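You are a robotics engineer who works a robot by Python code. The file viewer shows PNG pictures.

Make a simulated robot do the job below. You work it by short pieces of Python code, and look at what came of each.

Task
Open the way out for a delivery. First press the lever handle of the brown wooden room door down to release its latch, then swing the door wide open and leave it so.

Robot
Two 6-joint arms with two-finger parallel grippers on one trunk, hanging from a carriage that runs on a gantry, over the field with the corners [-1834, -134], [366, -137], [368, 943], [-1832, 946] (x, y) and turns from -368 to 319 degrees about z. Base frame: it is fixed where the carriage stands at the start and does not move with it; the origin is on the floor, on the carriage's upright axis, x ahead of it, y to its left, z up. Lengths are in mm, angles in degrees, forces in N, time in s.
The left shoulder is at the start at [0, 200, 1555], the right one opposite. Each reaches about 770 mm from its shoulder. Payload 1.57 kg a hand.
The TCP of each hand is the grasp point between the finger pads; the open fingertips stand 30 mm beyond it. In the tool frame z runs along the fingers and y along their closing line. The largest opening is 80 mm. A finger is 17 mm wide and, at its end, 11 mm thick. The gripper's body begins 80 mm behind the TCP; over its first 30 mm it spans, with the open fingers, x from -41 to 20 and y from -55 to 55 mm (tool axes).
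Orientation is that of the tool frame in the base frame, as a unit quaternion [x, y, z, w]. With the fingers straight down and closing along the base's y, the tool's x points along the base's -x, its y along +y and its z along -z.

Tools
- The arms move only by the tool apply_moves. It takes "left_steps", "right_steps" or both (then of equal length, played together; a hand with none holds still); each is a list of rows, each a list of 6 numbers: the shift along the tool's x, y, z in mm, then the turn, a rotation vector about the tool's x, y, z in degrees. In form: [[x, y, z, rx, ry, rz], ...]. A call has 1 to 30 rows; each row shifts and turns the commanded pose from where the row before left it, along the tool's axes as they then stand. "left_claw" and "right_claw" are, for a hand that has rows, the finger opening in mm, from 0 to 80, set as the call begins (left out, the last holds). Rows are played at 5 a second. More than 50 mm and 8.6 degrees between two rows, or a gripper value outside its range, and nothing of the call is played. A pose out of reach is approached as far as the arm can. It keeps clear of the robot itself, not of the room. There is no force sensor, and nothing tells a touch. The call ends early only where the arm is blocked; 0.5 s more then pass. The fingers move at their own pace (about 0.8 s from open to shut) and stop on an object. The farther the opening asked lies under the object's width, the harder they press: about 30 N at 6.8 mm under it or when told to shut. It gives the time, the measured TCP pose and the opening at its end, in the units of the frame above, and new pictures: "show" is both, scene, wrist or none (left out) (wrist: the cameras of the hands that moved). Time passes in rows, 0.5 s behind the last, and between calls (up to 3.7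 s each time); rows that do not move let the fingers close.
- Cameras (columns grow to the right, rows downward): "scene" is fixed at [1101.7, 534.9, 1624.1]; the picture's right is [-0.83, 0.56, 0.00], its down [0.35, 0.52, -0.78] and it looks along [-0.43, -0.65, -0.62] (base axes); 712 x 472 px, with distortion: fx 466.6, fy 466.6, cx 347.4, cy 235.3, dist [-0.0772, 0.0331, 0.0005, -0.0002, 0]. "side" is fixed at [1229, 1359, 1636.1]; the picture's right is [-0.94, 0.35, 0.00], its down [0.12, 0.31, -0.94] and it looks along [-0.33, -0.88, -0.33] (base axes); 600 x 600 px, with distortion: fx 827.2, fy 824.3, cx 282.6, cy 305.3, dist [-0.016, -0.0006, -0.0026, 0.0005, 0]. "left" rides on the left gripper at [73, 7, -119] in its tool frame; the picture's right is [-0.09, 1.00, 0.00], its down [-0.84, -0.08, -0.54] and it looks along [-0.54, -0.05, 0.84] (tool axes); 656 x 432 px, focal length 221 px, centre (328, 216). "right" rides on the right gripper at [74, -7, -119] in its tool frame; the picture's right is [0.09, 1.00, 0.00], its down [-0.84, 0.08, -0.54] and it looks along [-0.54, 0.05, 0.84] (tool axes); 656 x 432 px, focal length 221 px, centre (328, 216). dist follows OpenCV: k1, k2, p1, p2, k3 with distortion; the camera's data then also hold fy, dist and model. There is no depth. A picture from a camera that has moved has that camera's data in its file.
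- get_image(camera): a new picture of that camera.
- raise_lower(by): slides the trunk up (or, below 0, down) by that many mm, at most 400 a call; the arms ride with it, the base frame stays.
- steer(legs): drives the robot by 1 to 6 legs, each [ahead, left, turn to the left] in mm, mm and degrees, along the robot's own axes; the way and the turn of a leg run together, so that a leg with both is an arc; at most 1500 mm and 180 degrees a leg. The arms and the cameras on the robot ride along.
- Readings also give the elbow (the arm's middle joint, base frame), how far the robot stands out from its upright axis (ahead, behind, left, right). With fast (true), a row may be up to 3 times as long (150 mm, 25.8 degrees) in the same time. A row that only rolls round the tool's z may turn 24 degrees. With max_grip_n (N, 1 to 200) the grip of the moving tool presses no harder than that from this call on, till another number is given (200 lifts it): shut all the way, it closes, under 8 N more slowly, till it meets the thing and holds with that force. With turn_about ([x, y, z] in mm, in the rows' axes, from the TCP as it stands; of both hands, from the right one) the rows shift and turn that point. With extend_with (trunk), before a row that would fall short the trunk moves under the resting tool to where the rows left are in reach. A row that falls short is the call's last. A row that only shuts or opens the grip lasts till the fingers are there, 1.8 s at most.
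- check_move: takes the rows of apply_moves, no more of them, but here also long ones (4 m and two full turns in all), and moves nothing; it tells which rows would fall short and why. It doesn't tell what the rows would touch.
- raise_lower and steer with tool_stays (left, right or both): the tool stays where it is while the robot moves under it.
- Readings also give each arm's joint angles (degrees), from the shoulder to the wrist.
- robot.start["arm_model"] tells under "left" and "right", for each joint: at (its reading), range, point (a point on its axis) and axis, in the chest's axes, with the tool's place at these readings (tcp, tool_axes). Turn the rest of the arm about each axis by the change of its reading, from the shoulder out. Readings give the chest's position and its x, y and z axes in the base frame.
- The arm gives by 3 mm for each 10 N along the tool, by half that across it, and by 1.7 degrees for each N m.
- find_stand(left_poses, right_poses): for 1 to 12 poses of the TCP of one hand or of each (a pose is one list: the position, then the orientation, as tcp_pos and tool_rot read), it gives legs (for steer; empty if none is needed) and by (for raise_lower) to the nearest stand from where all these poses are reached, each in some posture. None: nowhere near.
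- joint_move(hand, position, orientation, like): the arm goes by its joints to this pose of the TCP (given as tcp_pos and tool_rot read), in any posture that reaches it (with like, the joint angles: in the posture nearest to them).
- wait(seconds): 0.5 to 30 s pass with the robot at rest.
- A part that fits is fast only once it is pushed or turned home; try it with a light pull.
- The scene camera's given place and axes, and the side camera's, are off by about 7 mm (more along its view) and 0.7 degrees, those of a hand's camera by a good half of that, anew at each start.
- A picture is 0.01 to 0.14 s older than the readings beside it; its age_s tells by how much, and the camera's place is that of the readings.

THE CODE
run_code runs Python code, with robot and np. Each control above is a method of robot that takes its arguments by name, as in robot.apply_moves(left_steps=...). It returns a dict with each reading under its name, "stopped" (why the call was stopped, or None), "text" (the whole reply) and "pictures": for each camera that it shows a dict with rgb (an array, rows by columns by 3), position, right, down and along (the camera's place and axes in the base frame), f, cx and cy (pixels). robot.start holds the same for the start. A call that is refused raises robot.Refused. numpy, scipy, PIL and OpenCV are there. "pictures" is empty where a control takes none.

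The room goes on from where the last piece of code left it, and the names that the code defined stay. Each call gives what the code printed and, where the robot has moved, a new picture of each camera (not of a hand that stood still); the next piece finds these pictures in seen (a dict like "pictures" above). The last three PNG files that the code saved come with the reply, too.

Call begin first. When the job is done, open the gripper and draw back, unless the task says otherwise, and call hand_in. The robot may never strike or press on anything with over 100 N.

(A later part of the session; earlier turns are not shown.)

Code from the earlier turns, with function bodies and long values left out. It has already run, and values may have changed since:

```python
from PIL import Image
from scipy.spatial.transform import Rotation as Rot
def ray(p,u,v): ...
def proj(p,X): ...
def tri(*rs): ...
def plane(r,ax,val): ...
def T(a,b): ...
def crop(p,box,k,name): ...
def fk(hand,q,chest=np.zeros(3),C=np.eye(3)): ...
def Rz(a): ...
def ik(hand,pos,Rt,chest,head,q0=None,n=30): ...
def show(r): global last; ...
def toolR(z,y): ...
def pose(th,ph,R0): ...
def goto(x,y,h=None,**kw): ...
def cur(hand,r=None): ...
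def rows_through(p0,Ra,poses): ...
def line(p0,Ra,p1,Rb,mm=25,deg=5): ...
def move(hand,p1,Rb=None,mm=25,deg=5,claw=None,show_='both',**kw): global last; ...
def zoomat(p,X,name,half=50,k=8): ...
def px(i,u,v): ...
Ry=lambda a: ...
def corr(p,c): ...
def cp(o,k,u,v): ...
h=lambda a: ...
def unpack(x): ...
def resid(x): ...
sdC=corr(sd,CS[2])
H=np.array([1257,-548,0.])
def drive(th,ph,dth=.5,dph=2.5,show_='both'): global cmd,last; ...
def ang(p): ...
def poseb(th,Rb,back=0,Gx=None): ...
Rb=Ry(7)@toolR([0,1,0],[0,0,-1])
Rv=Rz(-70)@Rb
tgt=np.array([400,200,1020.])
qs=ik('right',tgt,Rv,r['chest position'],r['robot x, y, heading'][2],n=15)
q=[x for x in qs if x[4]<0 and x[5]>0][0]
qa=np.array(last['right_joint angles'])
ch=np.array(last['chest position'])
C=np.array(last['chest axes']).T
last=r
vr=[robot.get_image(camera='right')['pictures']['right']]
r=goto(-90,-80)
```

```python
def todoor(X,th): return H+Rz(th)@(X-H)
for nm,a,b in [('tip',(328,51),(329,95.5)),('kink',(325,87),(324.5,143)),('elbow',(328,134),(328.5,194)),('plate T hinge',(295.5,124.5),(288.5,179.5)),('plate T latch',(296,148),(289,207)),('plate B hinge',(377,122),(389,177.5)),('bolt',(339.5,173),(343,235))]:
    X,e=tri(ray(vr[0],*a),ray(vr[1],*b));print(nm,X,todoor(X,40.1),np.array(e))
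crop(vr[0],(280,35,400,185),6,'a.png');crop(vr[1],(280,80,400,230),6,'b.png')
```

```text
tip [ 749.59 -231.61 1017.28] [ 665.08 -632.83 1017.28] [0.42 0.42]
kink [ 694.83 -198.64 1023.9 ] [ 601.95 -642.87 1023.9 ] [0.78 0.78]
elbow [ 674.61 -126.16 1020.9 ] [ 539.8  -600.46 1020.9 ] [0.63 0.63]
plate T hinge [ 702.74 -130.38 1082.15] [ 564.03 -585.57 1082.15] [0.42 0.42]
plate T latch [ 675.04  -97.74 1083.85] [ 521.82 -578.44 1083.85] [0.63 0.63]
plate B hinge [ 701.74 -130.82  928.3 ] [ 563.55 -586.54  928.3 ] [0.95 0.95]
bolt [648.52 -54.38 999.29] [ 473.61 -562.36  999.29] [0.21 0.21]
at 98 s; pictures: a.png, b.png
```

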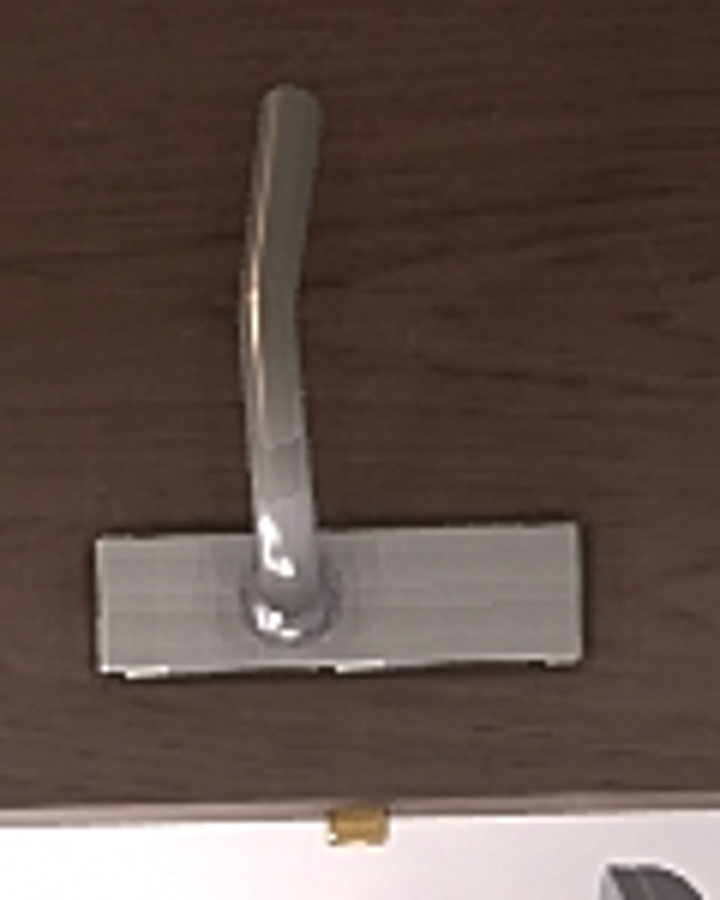

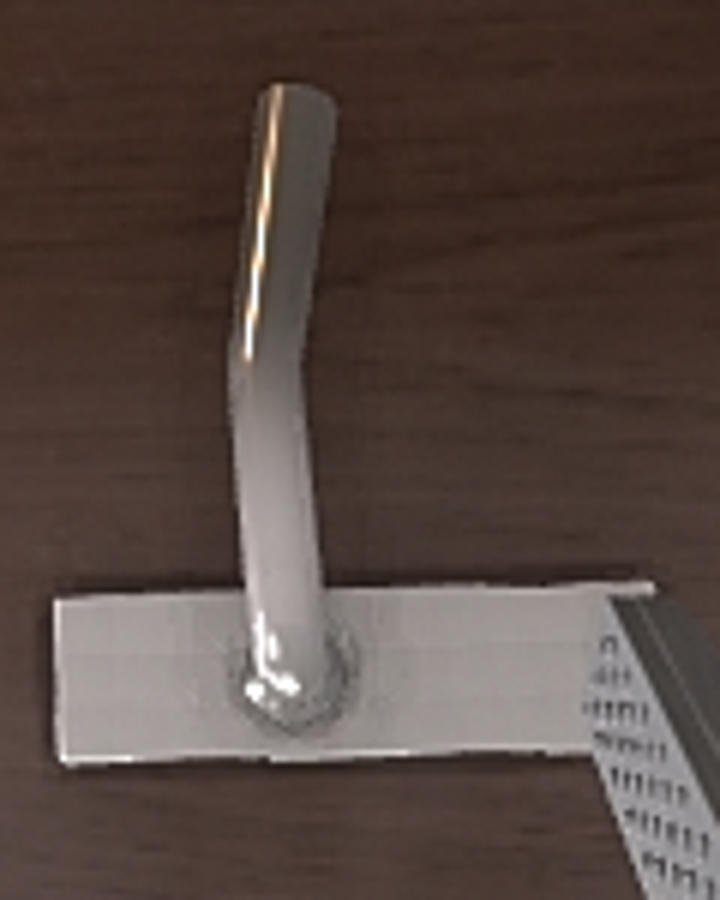

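```python
Gb=np.array([622,-638,1020.])
r=goto(70,-70,tool_stays='right');last=r;print(r['stopped'],r['right_tcp_pos'],r['robot x, y, heading'],r['right_joint angles'])
p,R_=poseb(40.1,Rb,70);print(p,p-225*R_[:,2])
r=move('right',p,R_,mm=12,deg=3,claw=55)
vr.append(r['pictures']['right']);crop(vr[-1],(250,100,410,280),5,'a.png')
```

```text
None [537.8, -255.6, 1019.3] [67.2, -67.7, 44.6] [90.1, -16.9, 0.0, 135.3, -102.3, 68.4, 37.6]
[ 668.22 -261.37 1020.  ] [ 523.29 -433.48 1020.  ]
right stopped None t 104.7 tcp [666.3, -260.6, 1021.0] rot err [ 0.12 -0.06  0.24] w 55.1 q [79.7, 23.6, 0.0, 86.1, -91.5, 85.4, 26.8] chest [67.0, -70.1, 1237.6]
at 105 s; pictures: scene, right, left, side, a.png
```

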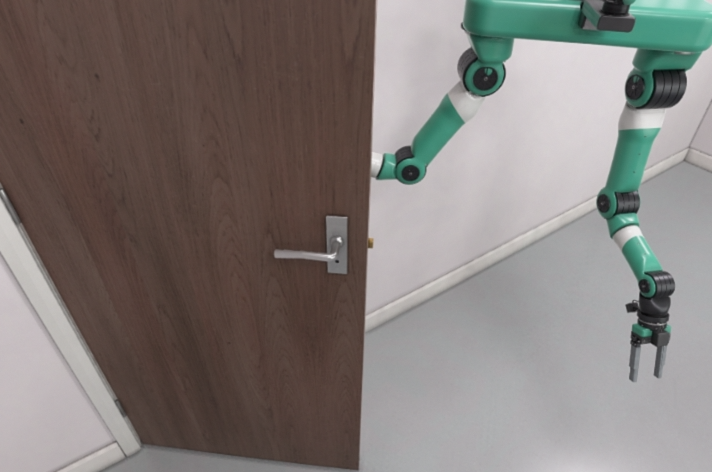

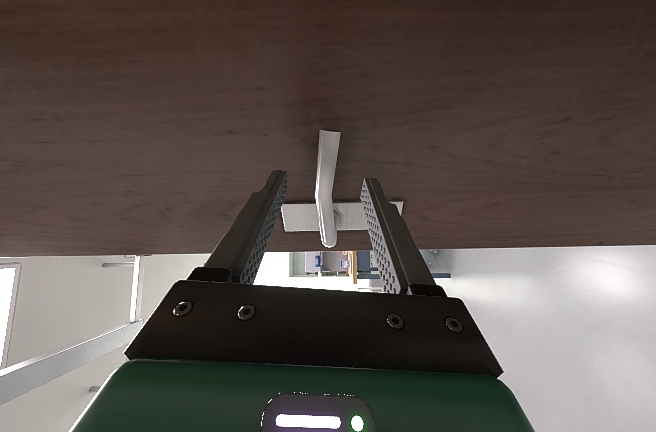

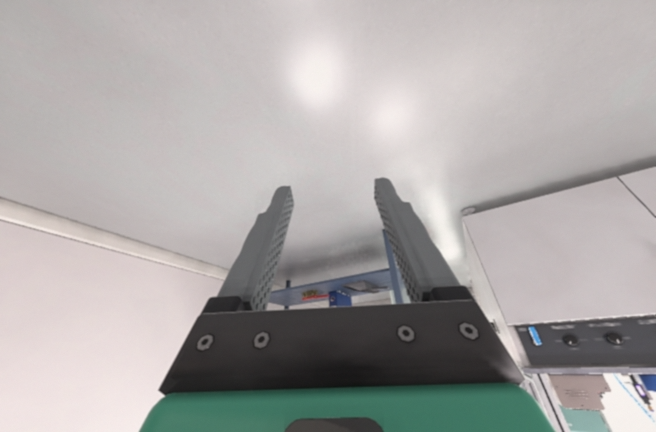

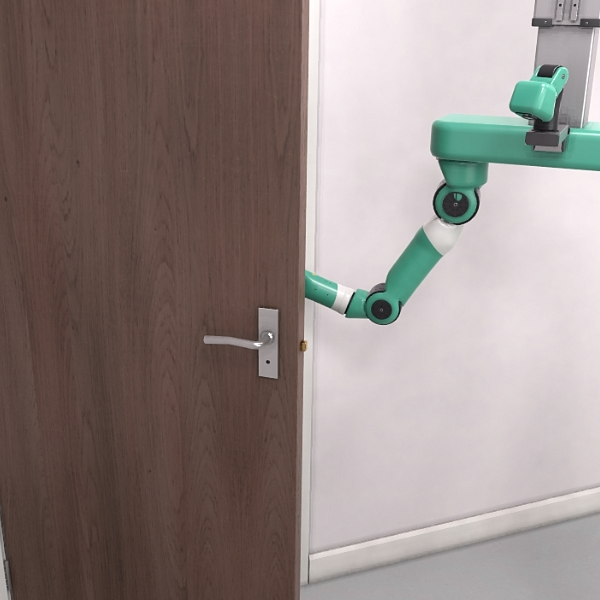

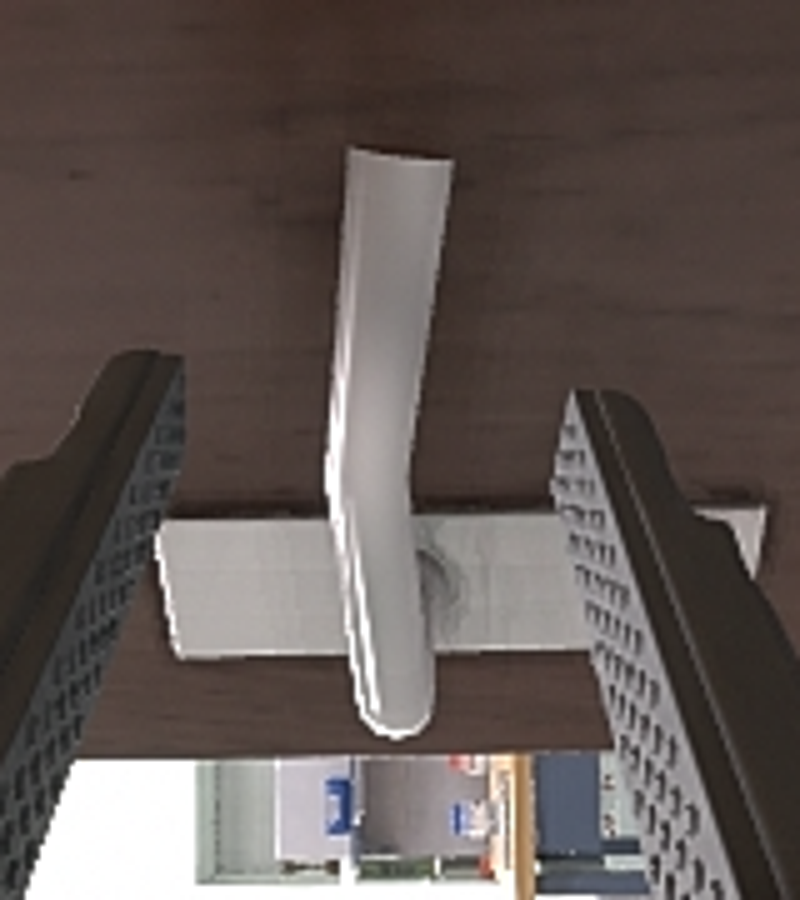

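```python
for nm,a,b,c in [('tip',(328,51),(329,95.5),(329.5,131)),('kink',(325,87),(324.5,143),(323.5,196)),('plate T hinge',(295.5,124.5),(288.5,179.5),(281.5,203.5)),('plate T latch',(296,148),(289,207),(285,231.5)),('plate B hinge',(377,122),(389,177.5),(403,201))]:
    X,e=tri(ray(vr[0],*a),ray(vr[1],*b),ray(vr[2],*c));print(nm,X,todoor(X,40.1),np.array(e))
p,R_=poseb(40.1,Rb,3)
r=move('right',p,R_,mm=8)
```

```text
tip [ 733.26 -237.5  1017.2 ] [ 656.38 -647.85 1017.2 ] [1.17 1.42 0.33]
kink [ 690.16 -201.12 1023.83] [ 599.98 -647.78 1023.83] [0.94 0.96 0.16]
plate T hinge [ 696.81 -134.44 1079.86] [ 562.12 -592.49 1079.86] [1.07 1.78 2.24]
plate T latch [ 664.62 -106.93 1080.73] [ 519.77 -592.18 1080.73] [1.62 2.49 1.72]
plate B hinge [ 696.14 -134.78  930.12] [ 561.82 -593.18  930.12] [1.41 1.15 0.59]
right stopped None t 107.0 tcp [712.0, -211.1, 1019.8] rot err [ 0.22 -0.    0.14] w 55.1 q [70.0, 26.2, 0.0, 81.6, -94.5, 76.1, 25.4] chest [67.0, -70.1, 1237.6]
at 107 s; pictures: scene, right, side
```

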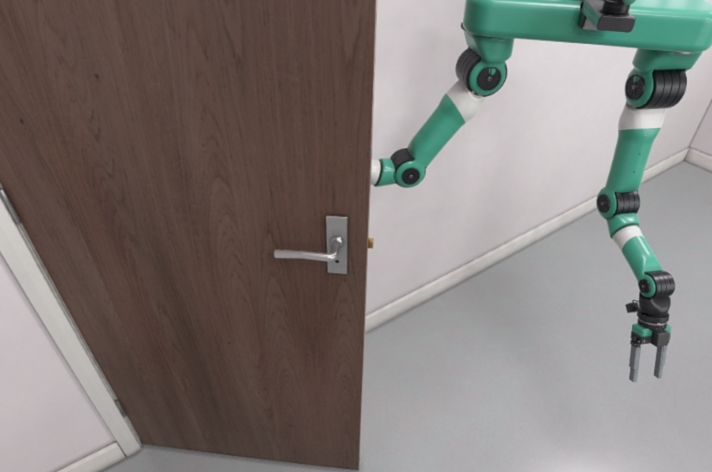

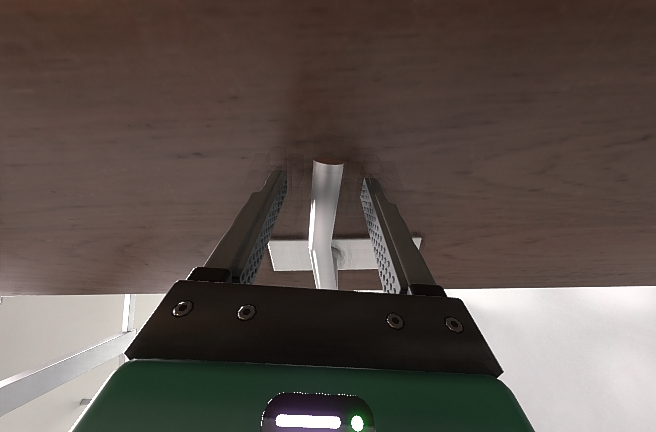

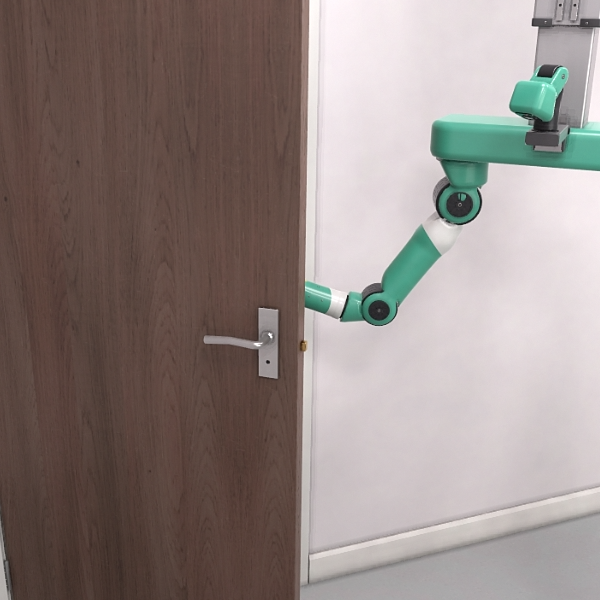

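```python
r=robot.apply_moves(right_steps=[[0]*6],right_claw=0);last=r;print(r['right_tcp_pos'],r['right_grip_width'])
p0,Ra=cur('right');G2=todoor(p0,40.1);R2=Rz(40.1)@Ra;print(G2)
def theta(p):
    a=lambda v:np.degrees(np.arctan2(v[1]-H[1],-(v[0]-H[0])))
    return a(p)-a(G2)
def swing(th,dth=.6,show_='both'):
    global last
    p0,Ra=cur('right');t0=theta(p0);n=int(np.ceil(abs(th-t0)/dth))
    ps=[(H+Rz(-d)@(p0-H),Rz(-d)@Ra) for d in np.linspace(0,th-t0,n+1)[1:]]
    r=robot.apply_moves(right_steps=rows_through(p0,Ra,ps),show=show_);last=r
    p,R_=cur('right');dev=R_.T@(p-ps[-1][0])
    print('th',round(theta(p),2),'stopped',r['stopped'],'tcp',p,'in door frame',todoor(p,theta(p)),'dev',dev,'rot',Rot.from_matrix((Rz(-theta(p))@R2).T@R_).as_rotvec(degrees=True),'w',r['right_grip_width'],'q',r['right_joint angles'])
    return (not r['stopped']) and np.linalg.norm(dev)<5
if swing(45,show_='none'): swing(57)
```

```text
[712.0, -210.9, 1020.1] 15.8
[ 622.98 -641.19 1020.1 ]
th 45.04 stopped None tcp [ 742.9 -165.1 1020.5] in door frame [ 622.79 -641.22 1020.5 ] dev [-0.31 -0.36  0.42] rot [-0.17 -0.07  0.23] w 15.8 q [61.1, 24.8, 0.0, 84.3, -100.3, 63.0, 29.2]
th 57.01 stopped None tcp [ 833.   -66.2 1021.1] in door frame [ 622.02 -641.33 1021.1 ] dev [-0.86 -0.49  0.03] rot [ 0.   -0.21  0.07] w 15.8 q [41.4, 34.5, 0.0, 66.9, -109.2, 31.6, 29.9]
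at 115 s; pictures: scene, right, side
```

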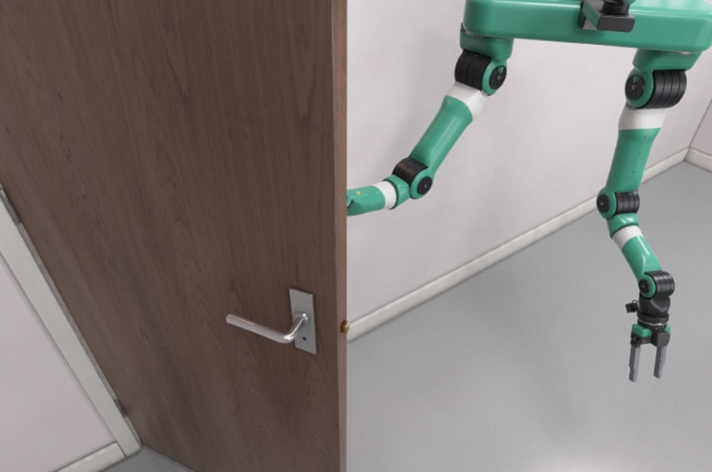

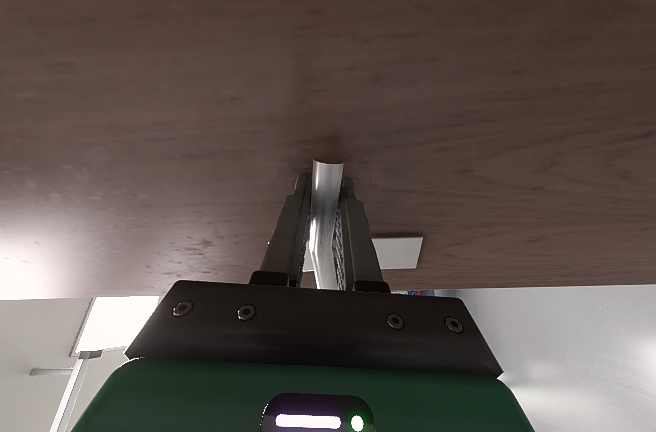

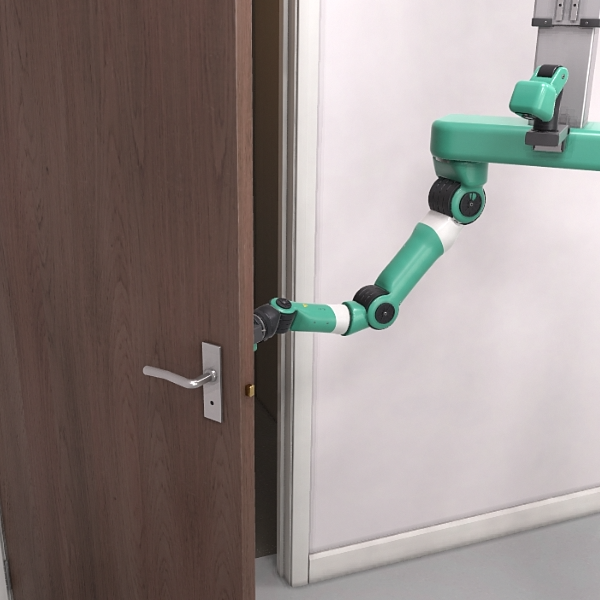

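```python
def restand(x,y,h=None):
    global last
    p0,Ra=cur('right')
    last=robot.apply_moves(right_steps=[[0]*6],right_claw=40)
    r=goto(x,y,h,tool_stays='right');last=r
    print('steer',r['stopped'],r['robot x, y, heading'],'drift',cur('right')[0]-p0,r['right_joint angles'])
    if r['stopped']: return False
    t=theta(p0);move('right',H+Rz(-t)@(G2-H),Rz(-t)@R2,mm=4,show_='none')
    r=robot.apply_moves(right_steps=[[0]*6],right_claw=0);last=r;print(r['right_tcp_pos'],r['right_grip_width'])
    return 14<r['right_grip_width']<18
if restand(290,190):
    if swing(62,show_='none'): swing(75)
```

```text
steer None [286.1, 185.0, 44.5] drift [-0.2  3.2 -2. ] [92.3, 10.8, 0.0, 105.4, -94.1, 81.6, 33.5]
right stopped None t 123.8 tcp [834.2, -66.8, 1020.4] rot err [-0.08  0.1   0.08] w 39.8 q [92.5, 11.2, 0.0, 105.3, -94.4, 81.4, 34.3] chest [289.9, 187.3, 1235.7]
[834.2, -67.0, 1020.0] 15.9
th 61.92 stopped None tcp [ 876.7  -32.9 1020.6] in door frame [ 623.53 -641.11 1020.6 ] dev [ 0.17 -0.63 -0.83] rot [0.01 0.23 0.34] w 15.9 q [81.3, 9.3, 0.0, 107.8, -102.5, 67.0, 37.4]
th 74.98 stopped None tcp [1002.3   41.1 1020. ] in door frame [ 622.02 -641.33 1020.  ] dev [-1.38  0.79 -0.45] rot [0.02 0.16 0.17] w 15.9 q [54.7, 18.9, 0.0, 93.6, -130.1, 32.7, 52.7]
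at 132 s; pictures: scene, right, left, side
```

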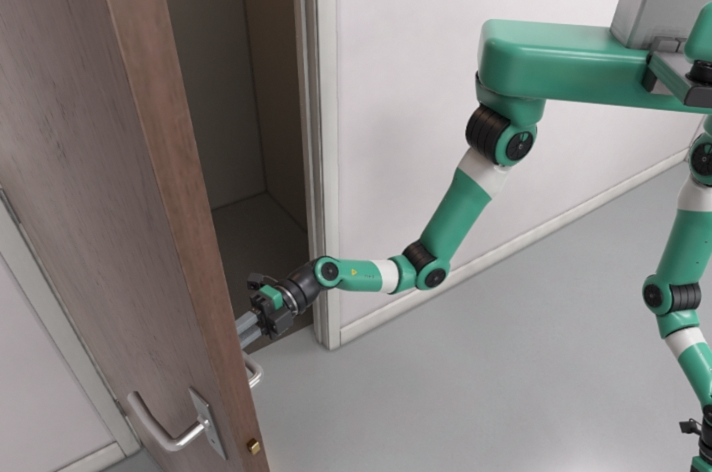

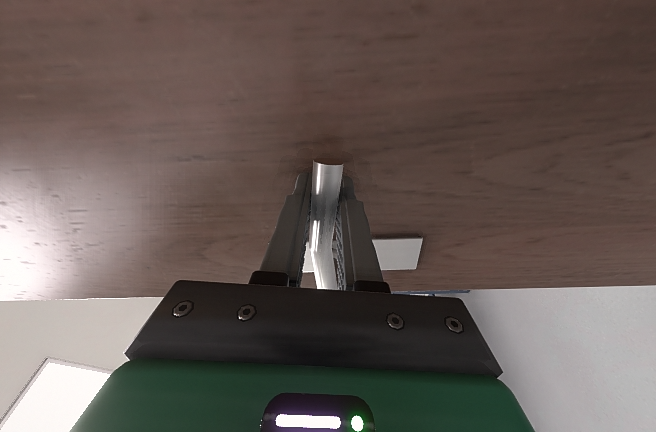

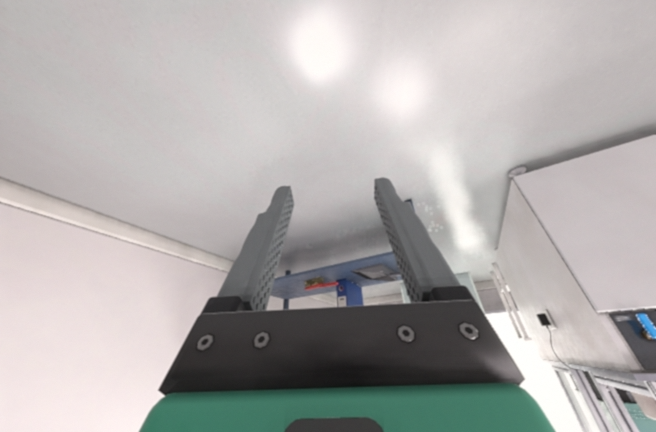

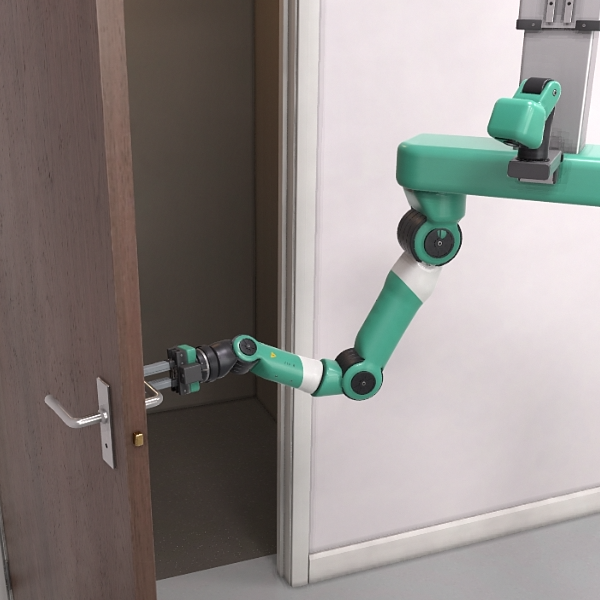

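```python
if restand(358,405):
    for t in(80,83,85.5,88,90.3):
        ok=swing(t,dth=.5,show_='none')
        if not ok or abs(theta(cur('right')[0])-t)>.3: break
```

```text
steer None [363.5, 407.0, 44.7] drift [ 2.7 -1.6  1.6] [89.7, 26.7, 0.0, 80.7, -99.6, 60.8, 27.2]
right stopped None t 138.5 tcp [1002.9, 39.1, 1020.1] rot err [ 0.24 -0.12 -0.24] w 39.8 q [89.9, 26.3, 0.0, 81.2, -99.9, 61.1, 27.8] chest [363.8, 406.8, 1236.2]
[1002.8, 38.9, 1020.6] 15.5
th 80.11 stopped None tcp [1056.4   60.3 1020. ] in door frame [ 623.29 -641.15 1020.  ] dev [-1.02  0.75  1.08] rot [-0.09 -0.12  0.38] w 15.5 q [81.2, 28.8, 0.0, 77.3, -105.1, 48.3, 29.8]
th 82.83 stopped None tcp [1085.8   67.9 1019.7] in door frame [ 624.54 -640.96 1019.7 ] dev [ 1.57  0.08 -1.71] rot [0.02 0.1  0.41] w 15.5 q [76.7, 31.3, 0.0, 72.9, -107.0, 40.8, 29.9]
th 85.54 stopped None tcp [1114.8   76.8 1020.3] in door frame [ 623.03 -641.18 1020.3 ] dev [-1.64 -0.38  0.21] rot [-0.05  0.15  0.4 ] w 15.5 q [72.7, 34.8, 0.0, 66.3, -107.1, 33.6, 28.2]
th 88.01 stopped None tcp [1142.1   81.2 1020.2] in door frame [ 624.19 -641.01 1020.2 ] dev [ 1.14 -0.06  0.32] rot [-0.16  0.16  0.45] w 15.5 q [69.5, 39.1, 0.0, 58.4, -105.0, 27.3, 24.6]
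th 90.16 stopped None tcp [1165.6   86.5 1020.1] in door frame [ 622.77 -641.22 1020.1 ] dev [-1.17  0.26 -1.71] rot [0.1  0.23 0.39] w 15.5 q [66.9, 44.2, 0.0, 48.3, -96.0, 21.5, 14.4]
at 149 s; pictures: scene, right, left, side
```

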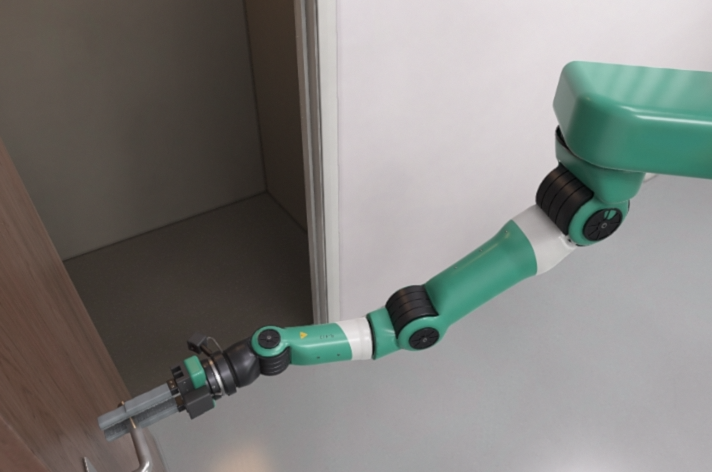

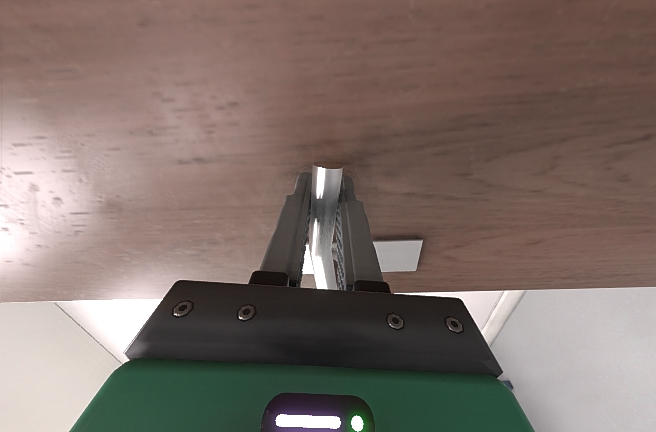

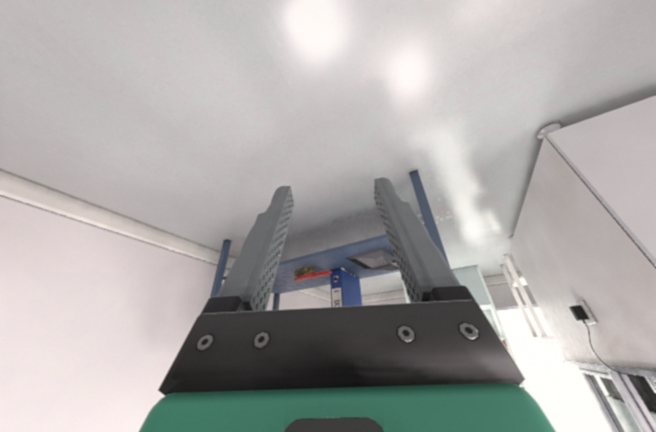

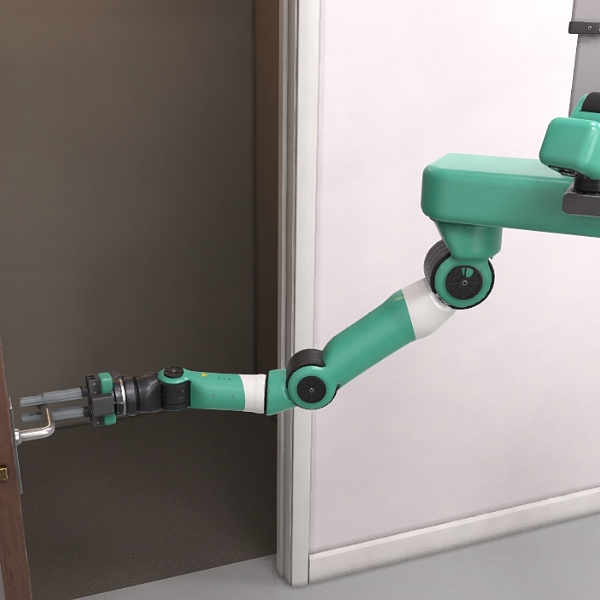

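```python
last=robot.apply_moves(right_steps=[[0]*6],right_claw=80)
p,R_=cur('right');r=move('right',p-R_[:,2]*130,mm=12)
s1=robot.get_image(camera='side')['pictures']['side']
Image.fromarray(r['pictures']['right']['rgb']).save('a.png')
r=goto(-350,405);last=r;print(r['stopped'],r['robot x, y, heading'],r['right_tcp_pos'],r['left_tcp_pos'])
robot.wait(seconds=8)
s2=robot.get_image(camera='side')['pictures']['side']
Image.fromarray(np.hstack([s1['rgb'][300:,:120],s2['rgb'][300:,:120]])).resize((720,900),Image.BICUBIC).save('b.png')
print(proj(sdC,H+Rz(-90.2)@(np.array([465,-570,1000.])-H)))
```

```text
right stopped None t 152.4 tcp [1038.2, 88.1, 1020.2] rot err [-0.05 -0.06  0.05] w 79.8 q [74.3, 17.8, 0.0, 95.3, -125.6, 36.5, 49.2] chest [364.7, 406.7, 1236.6]
None [-354.2, 392.2, 44.8] [318.3, 74.9, 1019.8] [-348.6, 847.9, 636.8]
[[  0.01 474.65]]
at 165 s; pictures: scene, right, left, side, a.png, b.png
```

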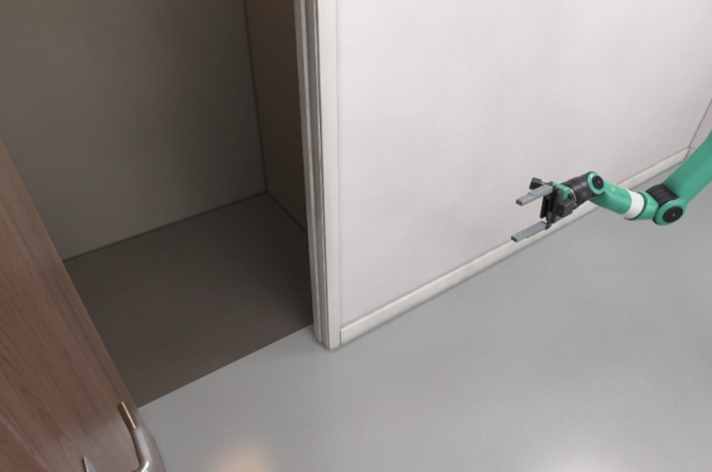

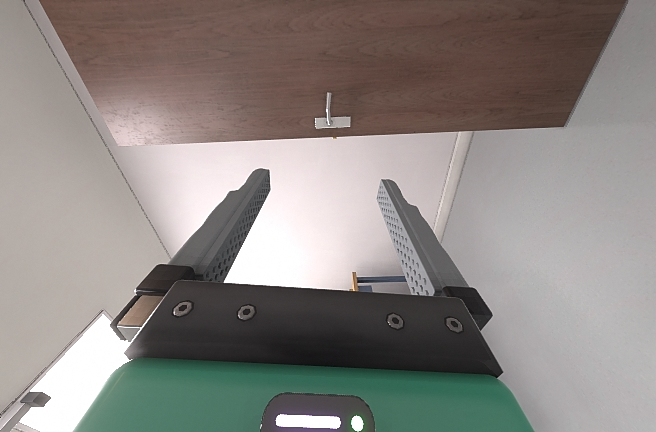

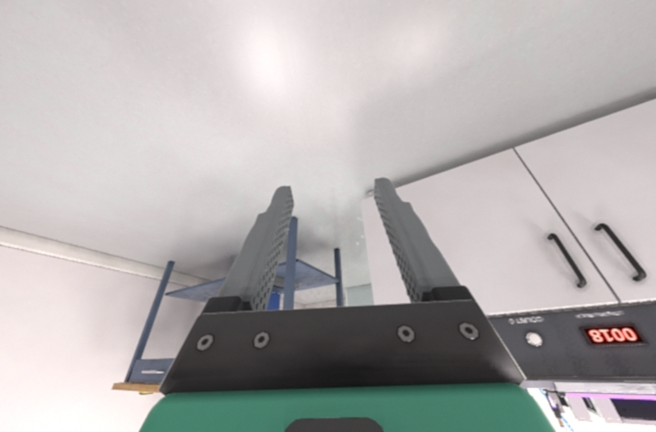

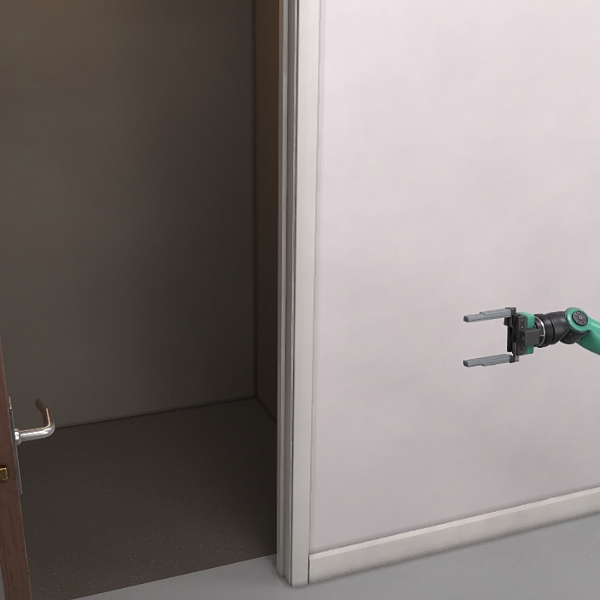

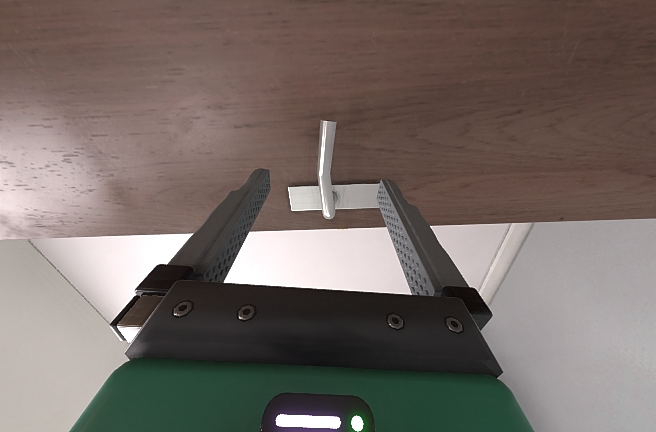

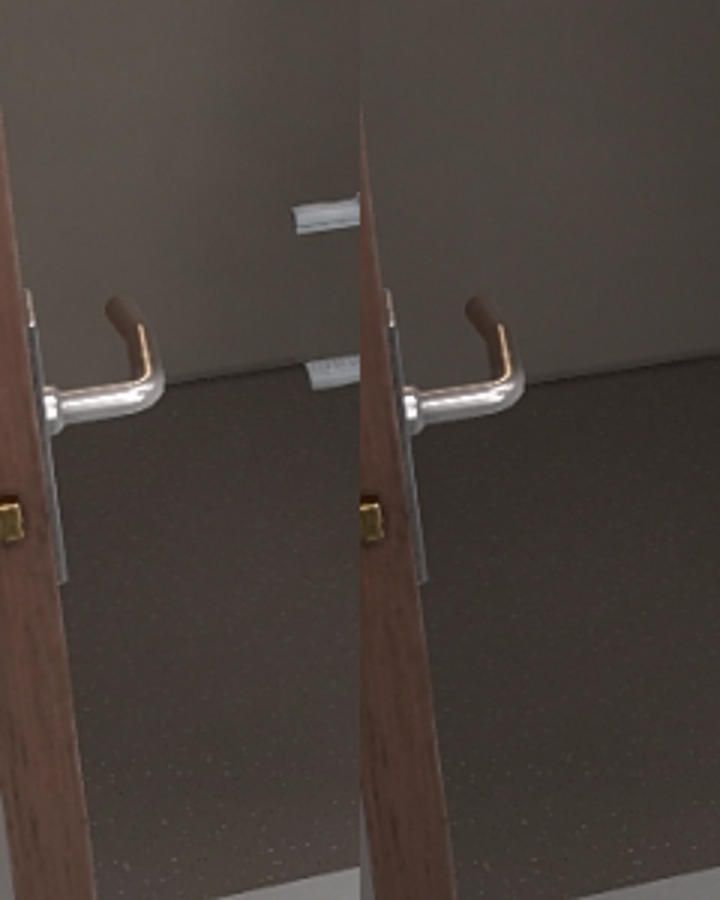

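Request:
hand_in()

```text
Handed in.
```

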